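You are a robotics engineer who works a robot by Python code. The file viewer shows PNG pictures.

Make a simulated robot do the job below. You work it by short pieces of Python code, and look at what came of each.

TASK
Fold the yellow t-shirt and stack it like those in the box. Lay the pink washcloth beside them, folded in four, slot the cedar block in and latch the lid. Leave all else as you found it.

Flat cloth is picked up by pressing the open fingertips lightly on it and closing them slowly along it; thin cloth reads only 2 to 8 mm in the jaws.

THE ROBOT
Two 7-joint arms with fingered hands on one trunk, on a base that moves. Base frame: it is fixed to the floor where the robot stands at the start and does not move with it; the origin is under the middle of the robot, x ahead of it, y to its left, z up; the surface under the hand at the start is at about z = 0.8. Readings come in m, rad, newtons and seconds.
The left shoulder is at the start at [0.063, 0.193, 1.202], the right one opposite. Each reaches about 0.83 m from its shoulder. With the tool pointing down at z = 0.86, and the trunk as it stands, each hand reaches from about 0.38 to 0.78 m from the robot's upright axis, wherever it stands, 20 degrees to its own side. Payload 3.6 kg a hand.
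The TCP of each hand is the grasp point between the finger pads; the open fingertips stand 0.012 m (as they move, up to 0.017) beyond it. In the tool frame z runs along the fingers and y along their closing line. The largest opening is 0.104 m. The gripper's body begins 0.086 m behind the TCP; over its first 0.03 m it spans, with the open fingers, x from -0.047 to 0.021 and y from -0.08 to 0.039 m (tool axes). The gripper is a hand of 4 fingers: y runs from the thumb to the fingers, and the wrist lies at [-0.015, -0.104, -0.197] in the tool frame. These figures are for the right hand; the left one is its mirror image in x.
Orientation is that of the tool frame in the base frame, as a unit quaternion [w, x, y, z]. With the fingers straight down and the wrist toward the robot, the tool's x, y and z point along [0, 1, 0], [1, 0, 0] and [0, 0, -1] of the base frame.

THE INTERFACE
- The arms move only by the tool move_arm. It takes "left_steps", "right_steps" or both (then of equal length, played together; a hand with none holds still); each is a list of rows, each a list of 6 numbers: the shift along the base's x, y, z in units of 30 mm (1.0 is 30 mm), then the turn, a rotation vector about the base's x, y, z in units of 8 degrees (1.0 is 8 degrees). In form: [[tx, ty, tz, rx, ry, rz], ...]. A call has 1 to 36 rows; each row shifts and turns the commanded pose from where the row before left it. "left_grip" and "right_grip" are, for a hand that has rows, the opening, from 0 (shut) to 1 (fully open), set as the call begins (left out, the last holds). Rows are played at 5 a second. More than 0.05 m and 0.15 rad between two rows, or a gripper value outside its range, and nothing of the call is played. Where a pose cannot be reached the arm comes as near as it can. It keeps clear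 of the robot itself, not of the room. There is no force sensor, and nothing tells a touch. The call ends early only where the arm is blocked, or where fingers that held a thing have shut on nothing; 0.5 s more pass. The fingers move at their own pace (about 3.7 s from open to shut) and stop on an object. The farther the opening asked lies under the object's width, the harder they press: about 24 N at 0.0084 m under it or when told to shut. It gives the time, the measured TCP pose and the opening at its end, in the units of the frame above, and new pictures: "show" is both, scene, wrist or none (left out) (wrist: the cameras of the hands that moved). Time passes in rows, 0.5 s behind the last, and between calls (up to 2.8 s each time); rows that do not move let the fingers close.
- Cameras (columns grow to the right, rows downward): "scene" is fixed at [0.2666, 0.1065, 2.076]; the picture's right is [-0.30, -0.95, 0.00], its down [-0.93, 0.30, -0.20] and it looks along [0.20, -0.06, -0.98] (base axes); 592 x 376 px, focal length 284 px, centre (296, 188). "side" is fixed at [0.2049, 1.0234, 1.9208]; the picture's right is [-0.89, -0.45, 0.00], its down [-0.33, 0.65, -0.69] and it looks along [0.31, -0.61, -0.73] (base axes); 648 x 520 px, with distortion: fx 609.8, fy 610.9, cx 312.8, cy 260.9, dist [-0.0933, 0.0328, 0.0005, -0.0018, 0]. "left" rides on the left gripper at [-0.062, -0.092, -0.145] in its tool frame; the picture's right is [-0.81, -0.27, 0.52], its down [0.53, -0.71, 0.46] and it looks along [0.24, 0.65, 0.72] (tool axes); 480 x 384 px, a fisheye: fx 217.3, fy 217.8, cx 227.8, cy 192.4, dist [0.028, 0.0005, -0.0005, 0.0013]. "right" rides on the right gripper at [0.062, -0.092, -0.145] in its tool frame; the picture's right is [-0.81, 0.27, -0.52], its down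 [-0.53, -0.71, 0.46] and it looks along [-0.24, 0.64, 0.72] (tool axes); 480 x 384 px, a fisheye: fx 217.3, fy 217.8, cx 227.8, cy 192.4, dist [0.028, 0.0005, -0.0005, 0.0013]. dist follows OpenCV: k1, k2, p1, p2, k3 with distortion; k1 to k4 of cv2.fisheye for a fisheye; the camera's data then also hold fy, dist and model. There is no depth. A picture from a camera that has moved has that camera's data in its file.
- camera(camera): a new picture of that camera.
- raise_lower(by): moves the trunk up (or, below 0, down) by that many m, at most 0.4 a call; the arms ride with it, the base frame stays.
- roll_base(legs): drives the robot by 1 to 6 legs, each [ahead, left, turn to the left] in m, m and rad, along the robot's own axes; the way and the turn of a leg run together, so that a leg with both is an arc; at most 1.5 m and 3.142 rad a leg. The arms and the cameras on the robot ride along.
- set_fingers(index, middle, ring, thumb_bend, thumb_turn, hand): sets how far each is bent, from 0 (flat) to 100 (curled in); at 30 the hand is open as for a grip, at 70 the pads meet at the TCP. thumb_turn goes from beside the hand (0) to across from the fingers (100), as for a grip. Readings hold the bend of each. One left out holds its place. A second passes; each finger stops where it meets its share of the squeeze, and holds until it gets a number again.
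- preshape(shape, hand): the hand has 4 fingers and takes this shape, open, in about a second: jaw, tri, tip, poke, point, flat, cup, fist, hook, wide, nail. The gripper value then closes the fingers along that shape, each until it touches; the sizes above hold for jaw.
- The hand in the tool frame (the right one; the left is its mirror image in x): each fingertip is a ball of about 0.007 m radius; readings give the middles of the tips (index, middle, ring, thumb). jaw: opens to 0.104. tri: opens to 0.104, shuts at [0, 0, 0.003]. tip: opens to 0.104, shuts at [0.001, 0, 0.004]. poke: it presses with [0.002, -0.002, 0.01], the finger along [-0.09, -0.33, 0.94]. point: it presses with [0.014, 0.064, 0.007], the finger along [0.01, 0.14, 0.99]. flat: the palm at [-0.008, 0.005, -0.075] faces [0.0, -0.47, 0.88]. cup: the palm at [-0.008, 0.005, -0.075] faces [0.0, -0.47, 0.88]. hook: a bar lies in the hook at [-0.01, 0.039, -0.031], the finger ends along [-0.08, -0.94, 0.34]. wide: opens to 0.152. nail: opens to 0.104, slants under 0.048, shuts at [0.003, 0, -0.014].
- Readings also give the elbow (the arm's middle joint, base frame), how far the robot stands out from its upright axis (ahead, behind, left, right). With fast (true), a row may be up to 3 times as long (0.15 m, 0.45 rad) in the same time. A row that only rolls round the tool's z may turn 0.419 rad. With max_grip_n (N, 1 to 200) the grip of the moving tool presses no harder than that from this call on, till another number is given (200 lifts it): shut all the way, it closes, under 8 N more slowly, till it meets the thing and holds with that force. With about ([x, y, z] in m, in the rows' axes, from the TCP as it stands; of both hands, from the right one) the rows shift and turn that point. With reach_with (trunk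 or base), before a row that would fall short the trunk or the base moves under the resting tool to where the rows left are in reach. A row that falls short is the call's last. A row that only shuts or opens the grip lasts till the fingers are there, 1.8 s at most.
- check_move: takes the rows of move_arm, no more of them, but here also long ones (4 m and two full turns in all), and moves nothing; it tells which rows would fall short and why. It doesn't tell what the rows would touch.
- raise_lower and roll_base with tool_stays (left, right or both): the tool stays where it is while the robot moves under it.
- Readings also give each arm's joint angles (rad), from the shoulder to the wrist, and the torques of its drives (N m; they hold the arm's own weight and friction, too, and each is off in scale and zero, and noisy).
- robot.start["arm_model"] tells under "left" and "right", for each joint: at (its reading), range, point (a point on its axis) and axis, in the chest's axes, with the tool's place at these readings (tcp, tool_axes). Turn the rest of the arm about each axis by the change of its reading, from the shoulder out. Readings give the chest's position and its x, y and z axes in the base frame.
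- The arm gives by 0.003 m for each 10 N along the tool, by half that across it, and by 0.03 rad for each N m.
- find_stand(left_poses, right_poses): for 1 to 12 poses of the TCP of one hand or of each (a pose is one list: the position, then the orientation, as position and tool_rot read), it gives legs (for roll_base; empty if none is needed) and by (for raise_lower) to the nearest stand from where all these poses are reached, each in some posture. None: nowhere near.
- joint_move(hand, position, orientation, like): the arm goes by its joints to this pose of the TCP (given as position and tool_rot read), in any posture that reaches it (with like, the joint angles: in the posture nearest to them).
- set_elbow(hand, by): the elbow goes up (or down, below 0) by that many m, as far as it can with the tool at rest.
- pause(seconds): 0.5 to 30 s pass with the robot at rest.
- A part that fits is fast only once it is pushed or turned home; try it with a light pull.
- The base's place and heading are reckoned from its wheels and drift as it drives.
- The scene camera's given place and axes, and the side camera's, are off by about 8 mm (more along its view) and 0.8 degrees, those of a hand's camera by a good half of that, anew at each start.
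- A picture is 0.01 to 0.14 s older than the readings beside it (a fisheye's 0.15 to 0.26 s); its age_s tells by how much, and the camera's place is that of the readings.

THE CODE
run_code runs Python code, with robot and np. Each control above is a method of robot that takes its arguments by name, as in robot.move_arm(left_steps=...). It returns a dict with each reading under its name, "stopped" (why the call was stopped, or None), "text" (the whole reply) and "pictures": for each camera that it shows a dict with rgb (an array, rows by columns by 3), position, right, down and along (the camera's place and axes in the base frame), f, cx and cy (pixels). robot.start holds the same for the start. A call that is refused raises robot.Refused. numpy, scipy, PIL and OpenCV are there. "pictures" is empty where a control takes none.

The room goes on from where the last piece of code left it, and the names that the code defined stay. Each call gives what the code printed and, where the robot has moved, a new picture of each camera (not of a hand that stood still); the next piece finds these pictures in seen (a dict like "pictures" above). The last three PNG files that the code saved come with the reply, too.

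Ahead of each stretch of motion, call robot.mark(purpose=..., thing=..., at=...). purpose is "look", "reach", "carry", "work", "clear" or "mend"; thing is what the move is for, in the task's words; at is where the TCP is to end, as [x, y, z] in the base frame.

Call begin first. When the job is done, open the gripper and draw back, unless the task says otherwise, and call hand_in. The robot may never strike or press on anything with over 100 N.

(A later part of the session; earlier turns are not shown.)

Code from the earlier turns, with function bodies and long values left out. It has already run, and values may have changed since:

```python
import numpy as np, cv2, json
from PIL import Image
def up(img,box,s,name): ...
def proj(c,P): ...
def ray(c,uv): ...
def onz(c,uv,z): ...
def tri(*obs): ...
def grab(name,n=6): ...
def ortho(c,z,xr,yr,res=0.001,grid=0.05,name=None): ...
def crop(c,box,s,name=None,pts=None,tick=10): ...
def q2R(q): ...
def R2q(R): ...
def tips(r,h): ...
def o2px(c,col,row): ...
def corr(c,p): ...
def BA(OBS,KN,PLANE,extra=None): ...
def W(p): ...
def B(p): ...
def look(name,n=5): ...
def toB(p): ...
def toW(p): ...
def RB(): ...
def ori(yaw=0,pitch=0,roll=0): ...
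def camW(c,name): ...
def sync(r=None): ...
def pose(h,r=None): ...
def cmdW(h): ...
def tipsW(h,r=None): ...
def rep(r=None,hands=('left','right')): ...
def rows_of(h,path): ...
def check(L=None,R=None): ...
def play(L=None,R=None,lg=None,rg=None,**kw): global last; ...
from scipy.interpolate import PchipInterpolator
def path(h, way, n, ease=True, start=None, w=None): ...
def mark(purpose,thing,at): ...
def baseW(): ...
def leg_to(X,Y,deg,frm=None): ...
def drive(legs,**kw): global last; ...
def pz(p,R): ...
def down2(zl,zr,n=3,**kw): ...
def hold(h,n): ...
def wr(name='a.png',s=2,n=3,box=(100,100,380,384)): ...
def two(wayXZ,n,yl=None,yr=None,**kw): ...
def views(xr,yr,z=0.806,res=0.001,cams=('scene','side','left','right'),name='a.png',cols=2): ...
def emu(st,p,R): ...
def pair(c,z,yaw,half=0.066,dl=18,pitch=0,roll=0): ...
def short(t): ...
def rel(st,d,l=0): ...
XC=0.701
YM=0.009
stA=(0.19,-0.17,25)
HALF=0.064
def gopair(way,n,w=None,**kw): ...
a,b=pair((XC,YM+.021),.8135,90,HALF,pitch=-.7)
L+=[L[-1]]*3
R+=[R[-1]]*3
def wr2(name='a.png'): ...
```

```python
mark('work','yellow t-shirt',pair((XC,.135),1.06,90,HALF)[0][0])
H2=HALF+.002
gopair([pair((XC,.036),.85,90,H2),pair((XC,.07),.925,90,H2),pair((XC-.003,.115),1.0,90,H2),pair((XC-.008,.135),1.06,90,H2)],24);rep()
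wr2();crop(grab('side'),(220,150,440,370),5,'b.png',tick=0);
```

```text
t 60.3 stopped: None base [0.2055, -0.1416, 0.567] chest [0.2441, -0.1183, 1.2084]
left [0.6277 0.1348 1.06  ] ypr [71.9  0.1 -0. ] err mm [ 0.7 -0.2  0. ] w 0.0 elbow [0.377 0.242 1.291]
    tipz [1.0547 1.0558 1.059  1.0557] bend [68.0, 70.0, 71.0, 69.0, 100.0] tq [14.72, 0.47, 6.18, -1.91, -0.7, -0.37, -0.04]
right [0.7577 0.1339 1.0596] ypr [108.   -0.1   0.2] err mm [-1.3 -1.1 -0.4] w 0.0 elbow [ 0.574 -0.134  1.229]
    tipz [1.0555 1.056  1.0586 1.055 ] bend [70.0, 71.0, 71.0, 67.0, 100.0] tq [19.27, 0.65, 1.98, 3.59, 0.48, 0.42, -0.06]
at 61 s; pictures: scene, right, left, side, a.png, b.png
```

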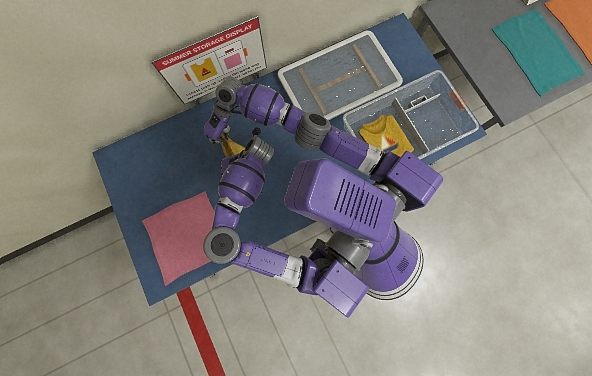

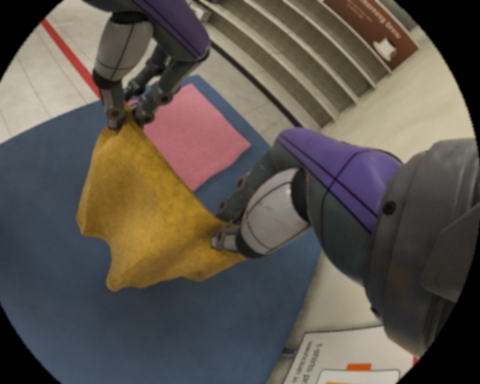

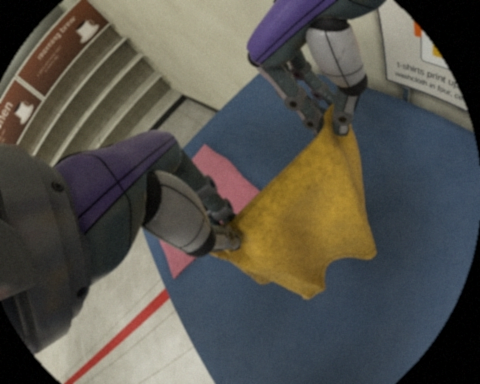

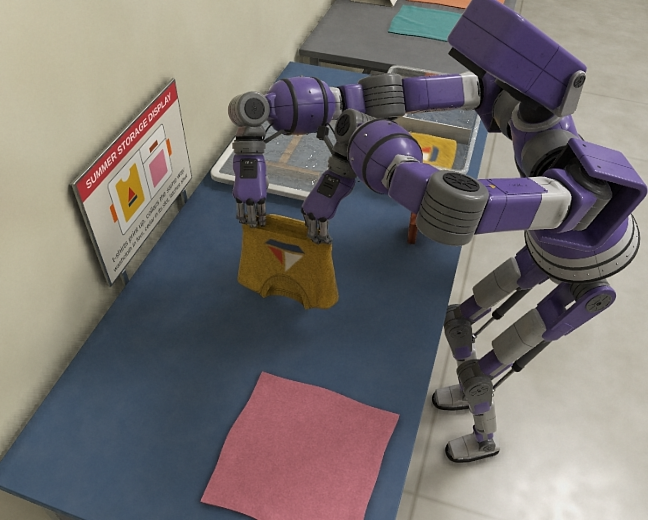

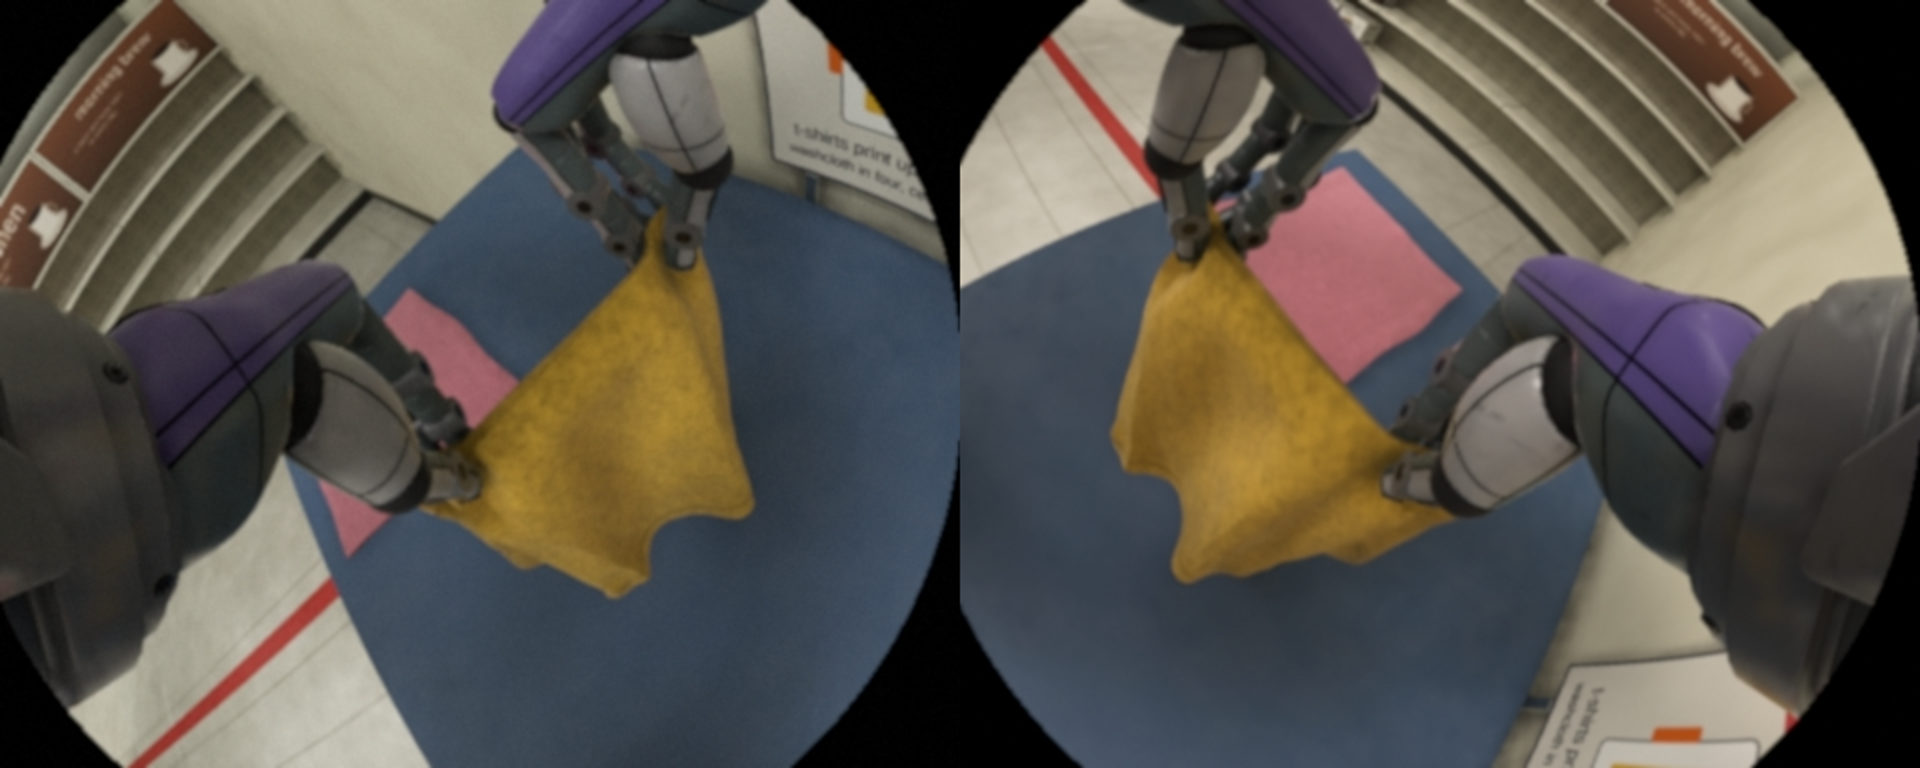

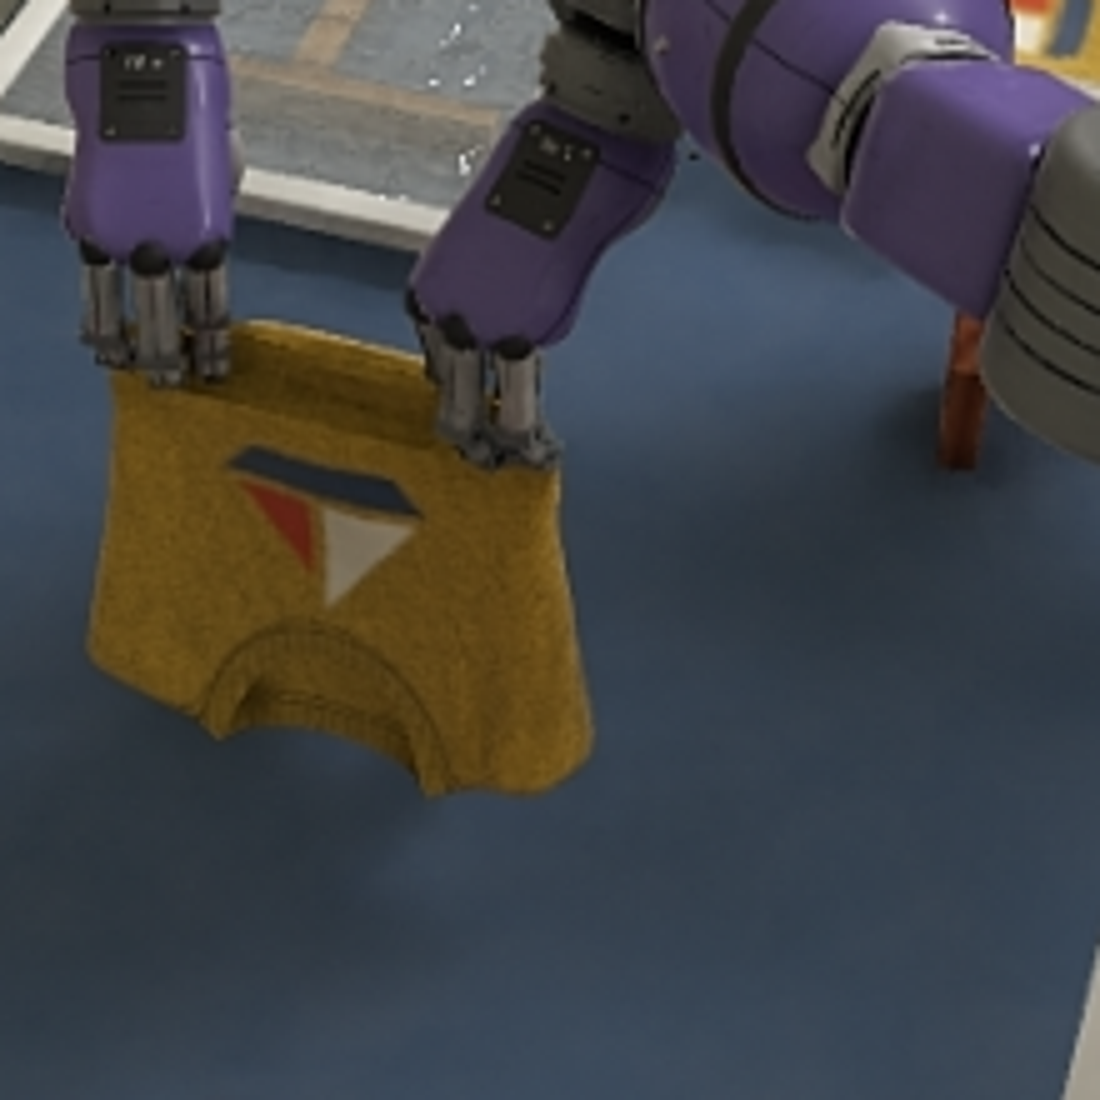

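```python
cl=look('left');cs=look('side');cr=look('right');csn=look('scene')
def vortho(c,axis,val,ar,zr,res=0.0005):
    a=np.arange(ar[1],ar[0],-res);z=np.arange(zr[1],zr[0],-res);A,Z=np.meshgrid(a,z)
    P=np.stack([A,np.full_like(A,val),Z],-1) if axis=='Y' else np.stack([np.full_like(A,val),A,Z],-1)
    uv=proj(c,P).astype(np.float32);im=cv2.remap(np.ascontiguousarray(c['rgb']),uv[...,0],uv[...,1],cv2.INTER_CUBIC);ov=im.copy();g=0.02
    for x in np.arange(np.ceil(zr[0]/g)*g,zr[1],g):
        r=int(round((zr[1]-x)/res));cv2.line(ov,(0,r),(im.shape[1],r),(255,255,255),1);cv2.putText(im,'%.2f'%x,(0,r-2),0,0.35,(0,255,0),1)
    for y in np.arange(np.ceil(ar[0]/g)*g,ar[1],g):
        r=int(round((ar[1]-y)/res));cv2.line(ov,(r,0),(r,im.shape[0]),(255,255,255),1);cv2.putText(im,'%.2f'%y,(r+1,12),0,0.35,(0,255,0),1)
    return cv2.addWeighted(ov,0.25,im,0.75,0)
Image.fromarray(vortho(cs,'Y',0.15,(0.52,0.86),(0.78,1.1))).save('a.png')
for l,r in[((375,256),(205,279)),((309,297),(79,218)),((324,288),(112,290)),((309,297),(112,290)),((262,283),(82,233)),((328,263),(106,243))]: print(l,r,tri((cl,l),(cr,r)))
a=crop(cl,(200,90,400,320),4,tick=20);b=crop(cr,(60,90,260,320),4,tick=20);Image.fromarray(np.hstack([a,b])).save('b.png')
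crop(csn,(190,100,290,180),10,'c.png');
```

```text
(375, 256) (205, 279) (array([0.6887, 0.0189, 1.2221]), [0.0343, 0.0343])
(309, 297) (79, 218) (array([0.6207, 0.0751, 0.8908]), [0.0014, 0.0014])
(324, 288) (112, 290) (array([ 0.7065, -0.0233,  1.6707]), [0.0316, 0.0316])
(309, 297) (112, 290) (array([ 0.721 , -0.0229,  1.6284]), [0.0215, 0.0215])
(262, 283) (82, 233) (array([0.6744, 0.042 , 1.1307]), [0.0339, 0.0339])
(328, 263) (106, 243) (array([0.6724, 0.0873, 0.8878]), [0.0019, 0.0019])
at 61 s; pictures: a.png, b.png, c.png
```

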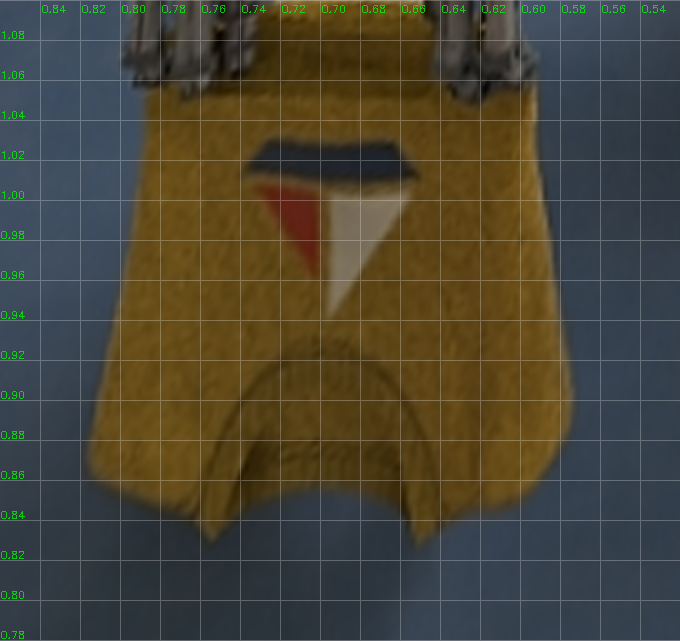

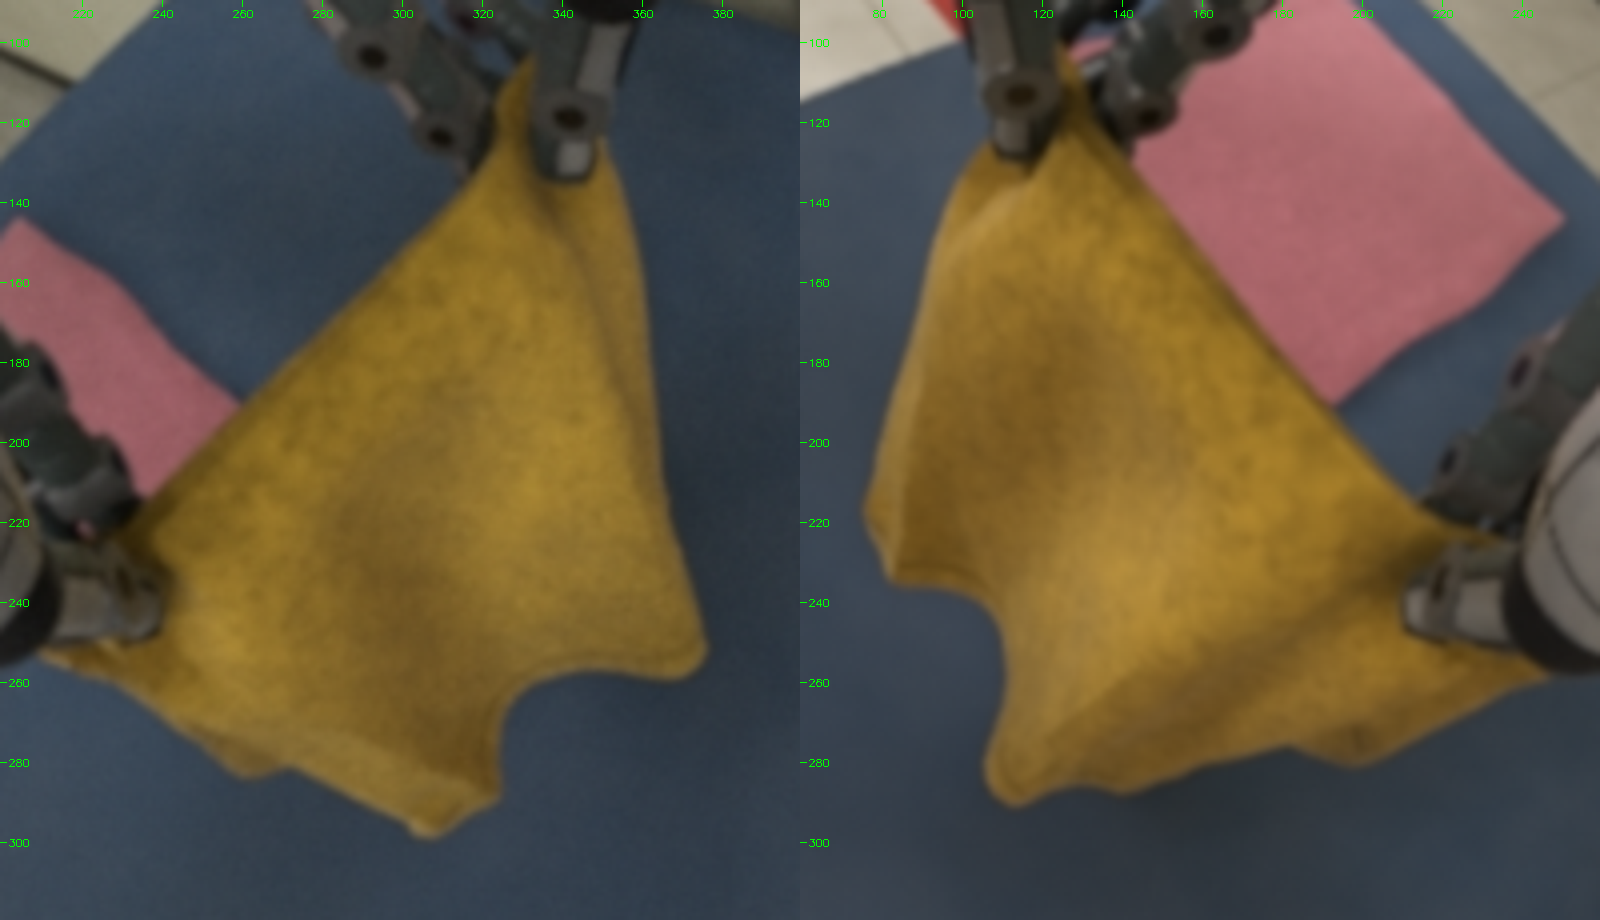

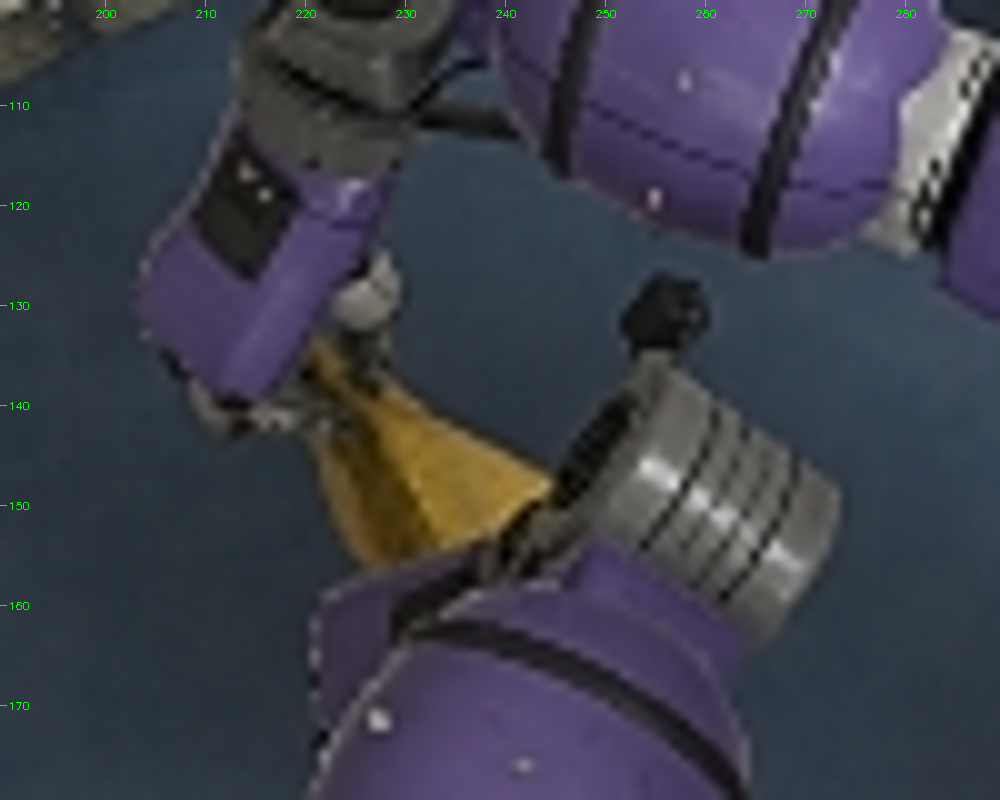

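```python
mark('carry','yellow t-shirt',pair((.675,.10),1.10,85,H2)[0][0])
ok=gopair([pair((.672,.10),1.10,85,H2,dl=4,roll=13)],12);rep()
cs=look('side');cl=look('left');cr=look('right')
Image.fromarray(vortho(cs,'Y',0.115,(0.50,0.84),(0.82,1.14))).save('c.png')
wr2();crop(cs,(220,130,440,350),5,'b.png',tick=0);
```

```text
t 64.2 stopped: None base [0.2055, -0.1416, 0.567] chest [0.2441, -0.1185, 1.2079]
left [0.6062 0.1052 1.0994] ypr [ 81.2   0.2 -13.1] err mm [-0.  -0.6 -0.6] w 0.0 elbow [0.359 0.24  1.329]
    tipz [1.0959 1.093  1.0921 1.0955] bend [68.0, 70.0, 71.0, 69.0, 100.0] tq [13.94, -0.41, 5.7, -2.88, -0.81, -0.3, -0.05]
right [0.7383 0.0936 1.0998] ypr [89.2  0.1 12.9] err mm [ 0.6 -0.6 -0.2] w 0.0 elbow [ 0.622 -0.221  1.191]
    tipz [1.0972 1.0941 1.0927 1.0977] bend [70.0, 71.0, 71.0, 67.0, 100.0] tq [18.96, 0.66, 5.22, 2.57, 0.38, 0.52, -0.05]
at 65 s; pictures: scene, right, left, side, c.png, a.png, b.png
```

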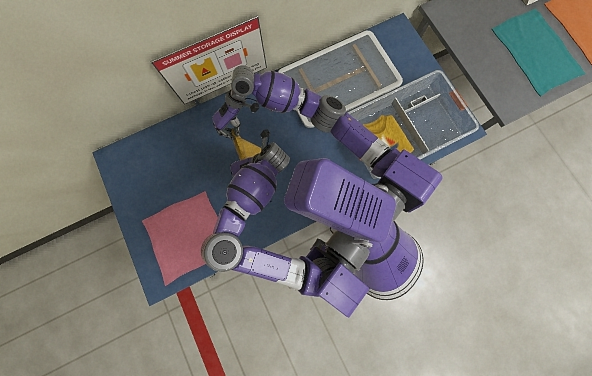

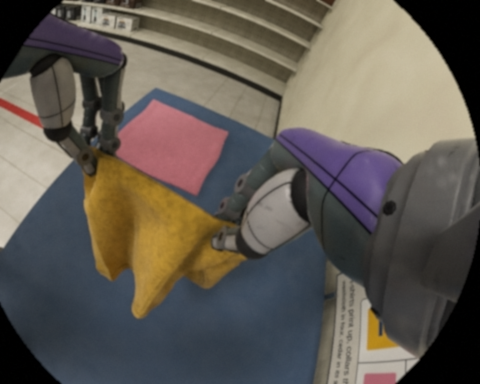

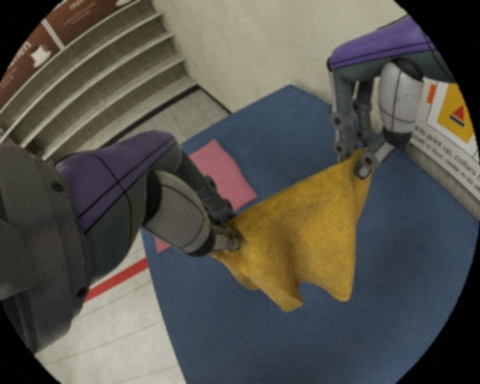

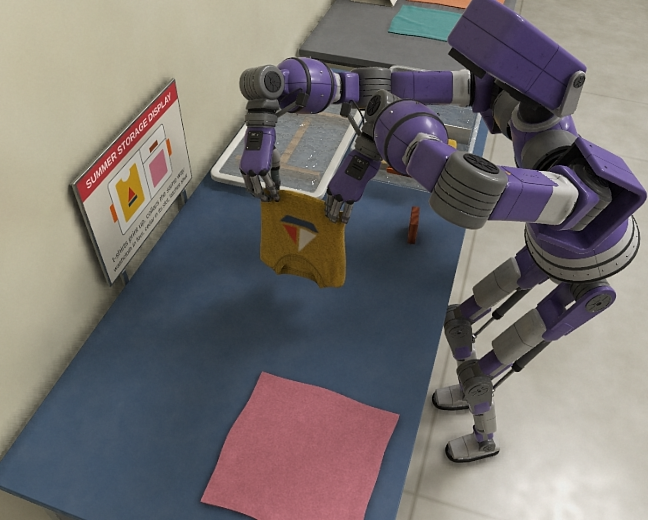

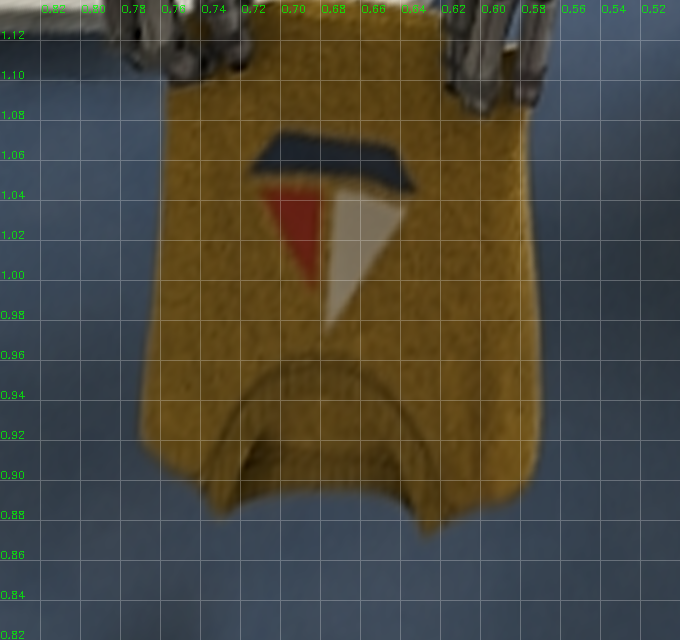

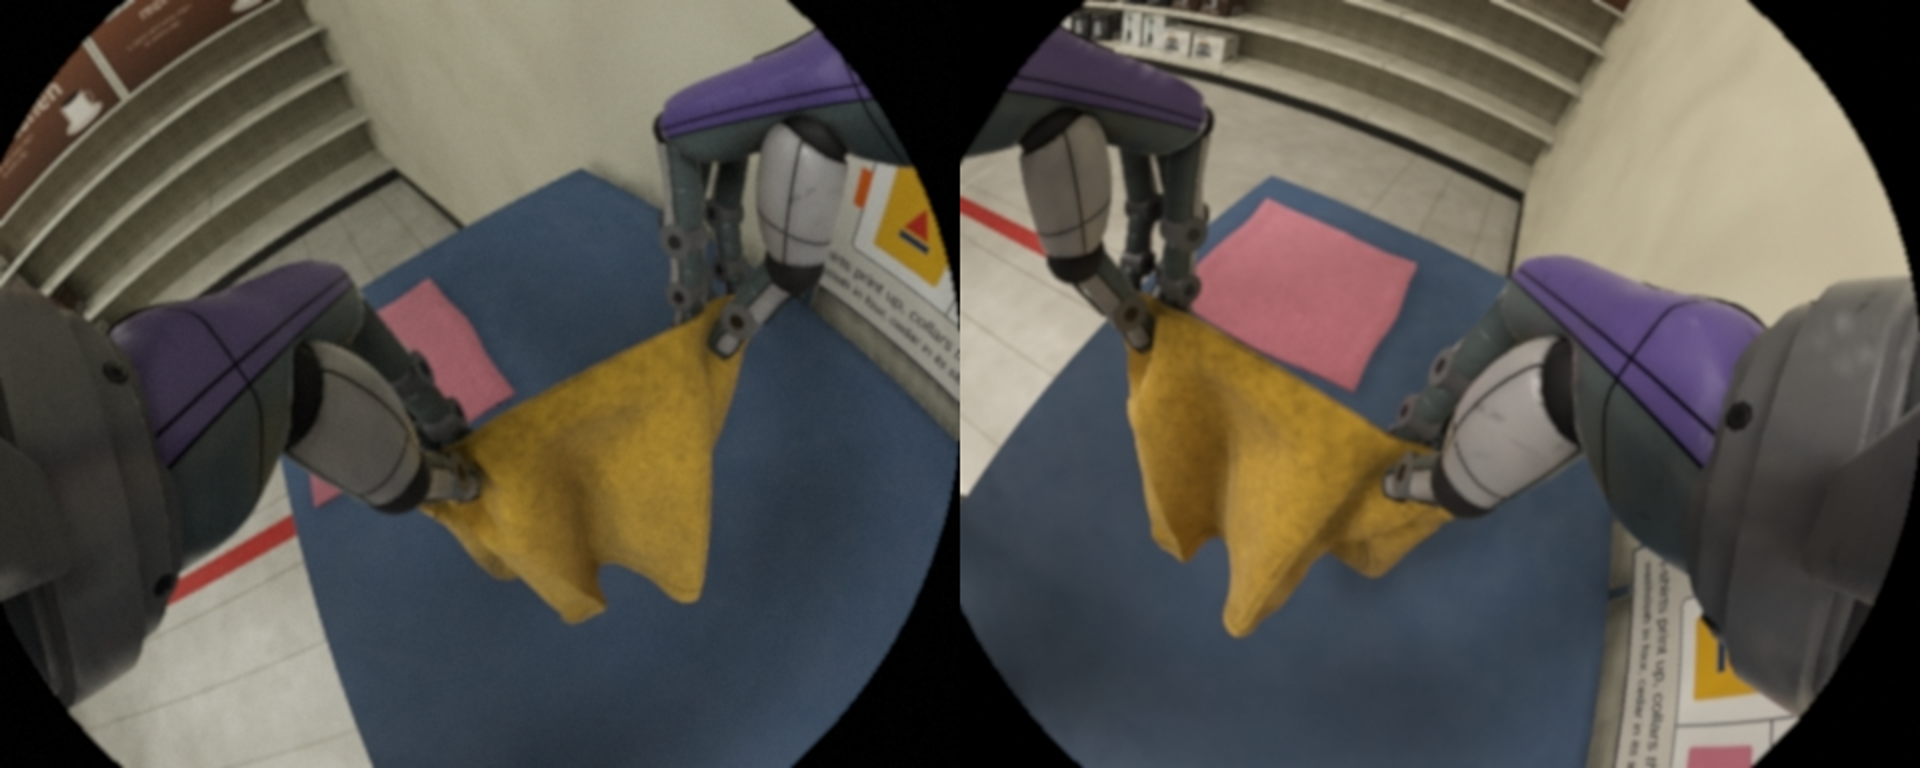

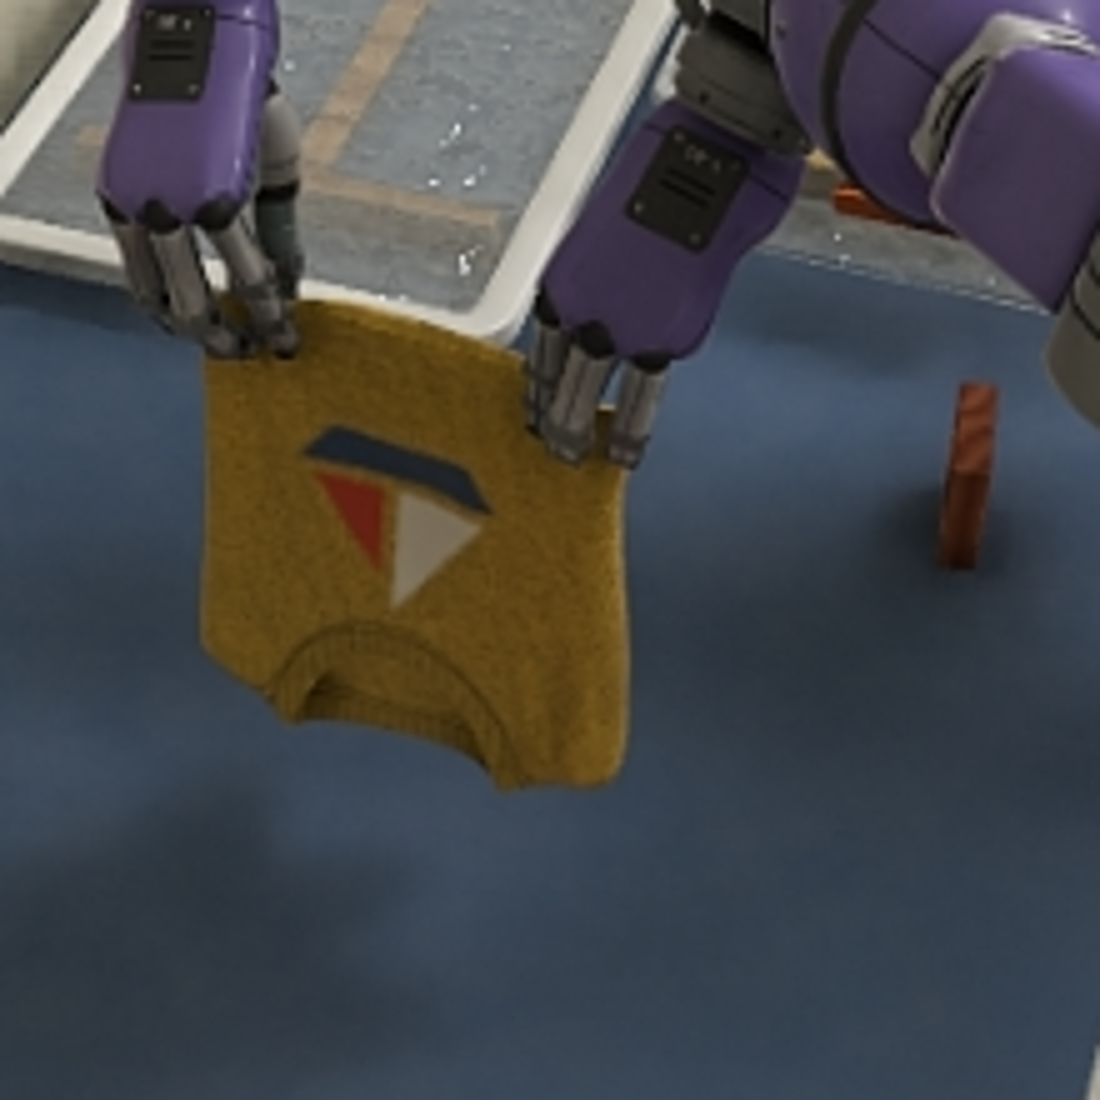

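```python
for l,r in[((291,311),(96,262)),((302,303),(112,280)),((346,301),(139,317)),((303,283),(129,268)),((252,289),(84,203))]: print(l,r,tri((cl,l),(cr,r)))
a=crop(cl,(200,130,400,330),4,tick=20);b=crop(cr,(60,130,260,330),4,tick=20);Image.fromarray(np.hstack([a,b])).save('b.png')
# dense stereo between the hand cameras by plane sweep
def sweep(ca,cb,box,dmin,dmax,n=120,win=9,s=1):
    x0,y0,x1,y1=box;D=np.array([[ray(ca,(u+1e-3,v)) for u in range(x0,x1)] for v in range(y0,y1)])
    def g(c):
        im=c['rgb'].astype(np.float32).mean(2);return im-cv2.GaussianBlur(im,(0,0),3)
    A=g(ca)[y0:y1,x0:x1];Bm=g(cb);best=np.full(A.shape,-2.);bd=np.zeros(A.shape)
    bl=lambda x:cv2.GaussianBlur(x,(0,0),win/2)
    for d in np.linspace(dmin,dmax,n):
        uv=proj(cb,ca['position']+D*d).astype(np.float32);Bw=cv2.remap(Bm,uv[...,0],uv[...,1],cv2.INTER_LINEAR)
        sc=bl(A*Bw)/np.sqrt(bl(A*A)*bl(Bw*Bw)+1e-3);m=sc>best;best[m]=sc[m];bd[m]=d
    return ca['position']+D*bd[...,None],best
crop(look('scene',8),(200,100,300,190),10,'c.png');
```

```text
(291, 311) (96, 262) (array([0.6172, 0.036 , 0.9821]), [0.0048, 0.0048])
(302, 303) (112, 280) (array([0.6344, 0.0369, 0.9309]), [0.0003, 0.0003])
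(346, 301) (139, 317) (array([0.6894, 0.0046, 0.9181]), [0.0016, 0.0016])
(303, 283) (129, 268) (array([0.6504, 0.0607, 0.9409]), [0.0013, 0.0013])
(252, 289) (84, 203) (array([0.599 , 0.0668, 1.0578]), [0.0068, 0.0068])
at 65 s; pictures: b.png, c.png
```

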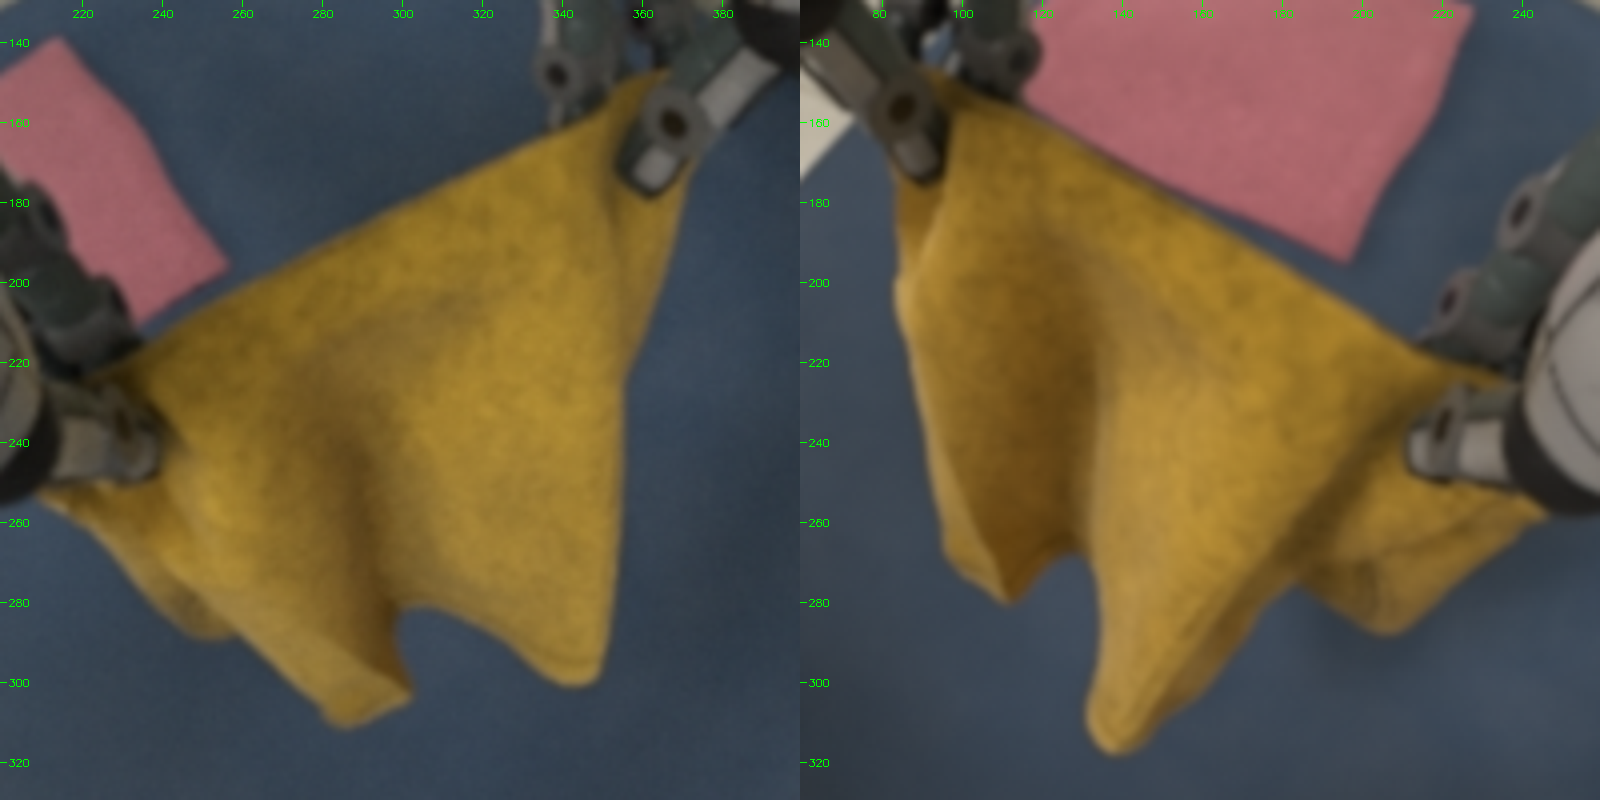

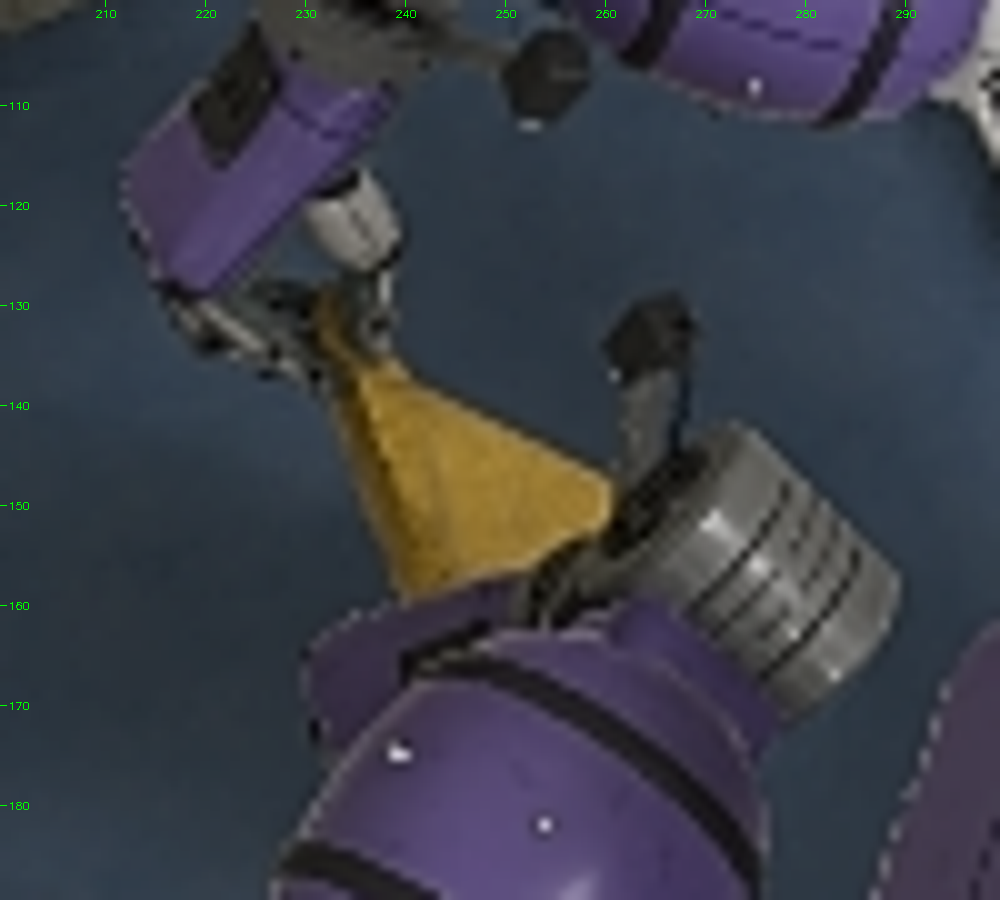

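```python
bw=baseW();stNow=(bw[0],bw[1],np.degrees(bw[2]))
YS=-0.513
def boxway(Xb):
    return [pair((.80,YS),1.155,0,H2,dl=8,roll=9,pitch=-20),pair((.80,YS),1.05,0,H2,dl=8,roll=9,pitch=-20),pair((.69,YS),.98,0,H2,dl=9,roll=8,pitch=-15),pair((.56,YS),.91,0,H2,dl=12,roll=6,pitch=-5),pair((.44,YS),.872,0,H2,dl=14,roll=4,pitch=3)]
for Xb in (0.03,0.06,0.09):
    stB=(Xb,YS,0)
    seq=[(stB,w) for w in boxway(Xb)]
    L=[emu(s,*ab[0]) for s,ab in seq];R=[emu(s,*ab[1]) for s,ab in seq]
    print(Xb,short(check(L,R)))
```

```text
0.03 every row is in reach
0.06 every row is in reach
0.09 every row is in reach
at 65 s; pictures: scene, side
```

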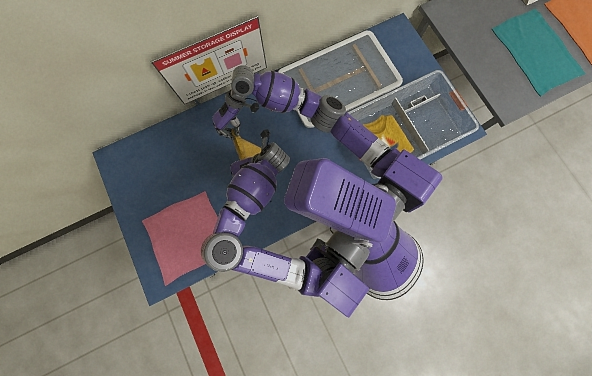

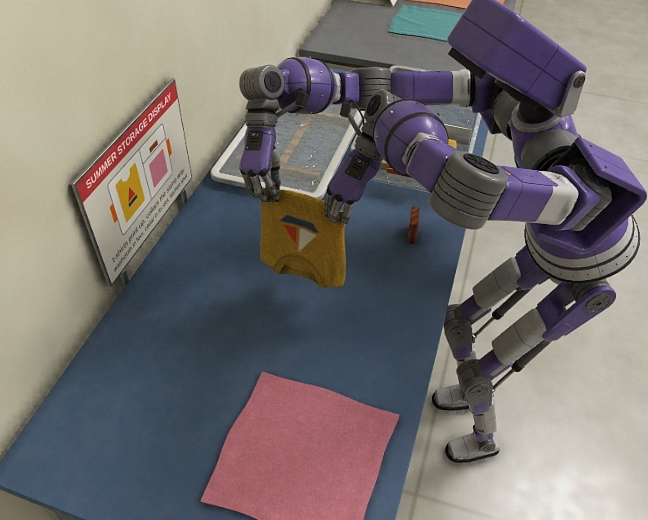

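```python
def ppath(ps,n,w=None,ease=True):
    ps=np.array(ps,float)
    d=np.array(w,float) if w is not None else np.maximum(np.linalg.norm(np.diff(ps[:,:3],axis=0),axis=1),np.abs(np.diff(ps[:,3]))/300)+1e-5
    s=np.r_[0,np.cumsum(d)]/d.sum();f=PchipInterpolator(s,ps);t=np.arange(1,n+1)/n
    if ease: t=0.35*t+0.65*(t*t*(3-2*t))
    o=[pair(v[:2],v[2],v[3],v[4],v[5],v[6],v[7]) for v in f(t)]
    return [a for a,b in o],[b for a,b in o]
def gop(ps,n,w=None,ease=True,**kw):
    global PP
    L,R=ppath([PP]+list(ps),n,w,ease);t=check(L,R)
    if not t.startswith('every'): print(short(t));return False
    play(L,R,**kw);PP=list(ps[-1]);return True
PP=[.672,.10,1.10,85,H2,4,0,13]   # x,y,z,yaw,half,dl,pitch,roll
stB=(0.05,YS,0)
c=rel(stNow,0.75)
mark('carry','yellow t-shirt',pair((.80,YS),1.11,0,H2)[0][0])
ok=gop([[.745,.105,1.11,55,H2,6,-10,11],[c[0],c[1],1.11,stNow[2],H2,8,-20,9]],20);rep()
```

```text
t 69.2 stopped: None base [0.2055, -0.1416, 0.567] chest [0.2442, -0.1182, 1.2079]
left [0.8438 0.1981 1.1103] ypr [ 15.8 -19.7  -6.5] err mm [ 0.1 -0.1  0.3] w 0.0 elbow [0.391 0.236 1.268]
    tipz [1.1078 1.1072 1.106  1.1033] bend [67.0, 70.0, 71.0, 69.0, 100.0] tq [18.17, 0.09, 5.98, -2.98, -0.77, 0.69, -0.06]
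right [0.8988 0.0777 1.1101] ypr [ 32.8 -19.7   5.8] err mm [ 0.8 -0.2  0.1] w 0.0 elbow [ 0.633 -0.271  1.164]
    tipz [1.1078 1.1061 1.1067 1.1033] bend [70.0, 70.0, 71.0, 67.0, 100.0] tq [18.95, 1.1, 6.14, 2.34, -0.65, 0.63, 0.02]
at 69 s; pictures: scene, right, left, side
```

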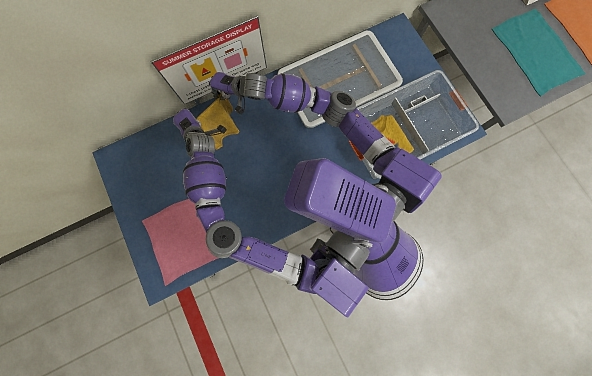

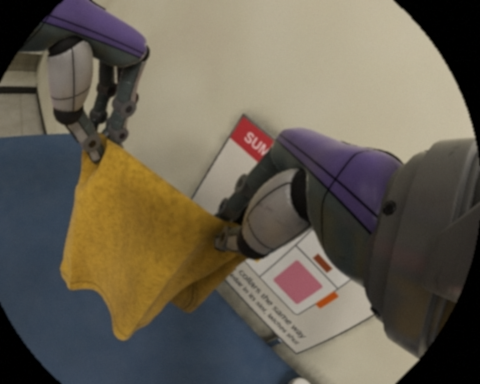

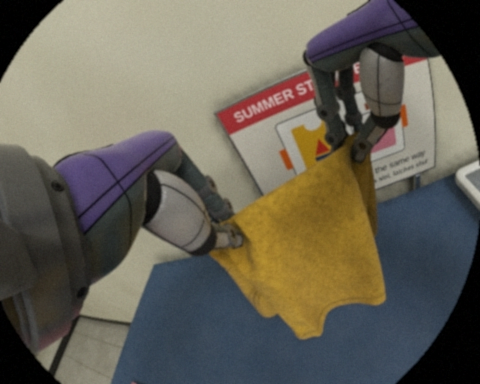

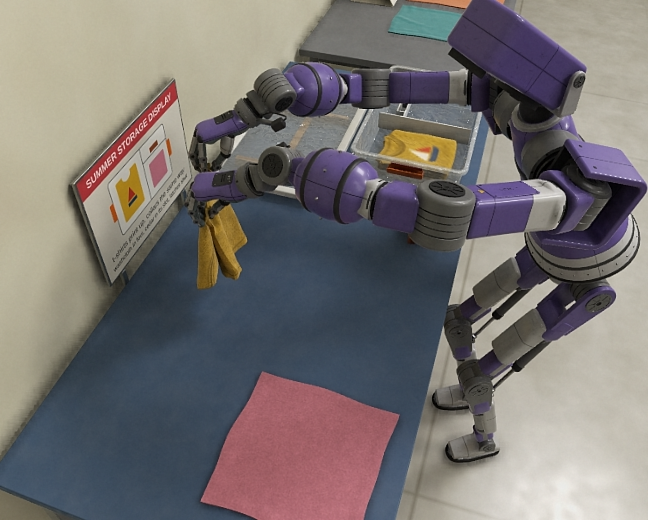

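```python
crop(grab('side'),(170,160,290,310),7,'b.png',tick=0)
drive([leg_to(*stB)]);rep()
views((0.33,0.85),(-0.85,-0.28),z=0.842,res=0.0008)
```

```text
stopped None baseW [ 0.0498 -0.5145 -0.0011]
t 73.7 stopped: None base [0.1186, -0.5017, 0.142] chest [0.1646, -0.4932, 1.2079]
left [ 0.8018 -0.4477  1.1104] ypr [ -8.6 -20.   -6.1] err mm [0. 0. 0.] w 0.0 elbow [ 0.405 -0.225  1.268]
    tipz [1.1079 1.1073 1.1063 1.103 ] bend [67.0, 70.0, 72.0, 69.0, 100.0] tq [18.46, 0.51, 5.61, -3.02, -0.8, 0.53, -0.02]
right [ 0.8017 -0.5796  1.1101] ypr [  8.4 -19.6   5.9] err mm [0. 0. 0.] w 0.0 elbow [ 0.415 -0.788  1.164]
    tipz [1.1078 1.1067 1.1074 1.1027] bend [70.0, 70.0, 71.0, 68.0, 100.0] tq [19.25, 1.16, 6.2, 2.3, -0.53, 0.71, -0.06]
at 75 s; pictures: scene, right, left, side, b.png, a.png
```

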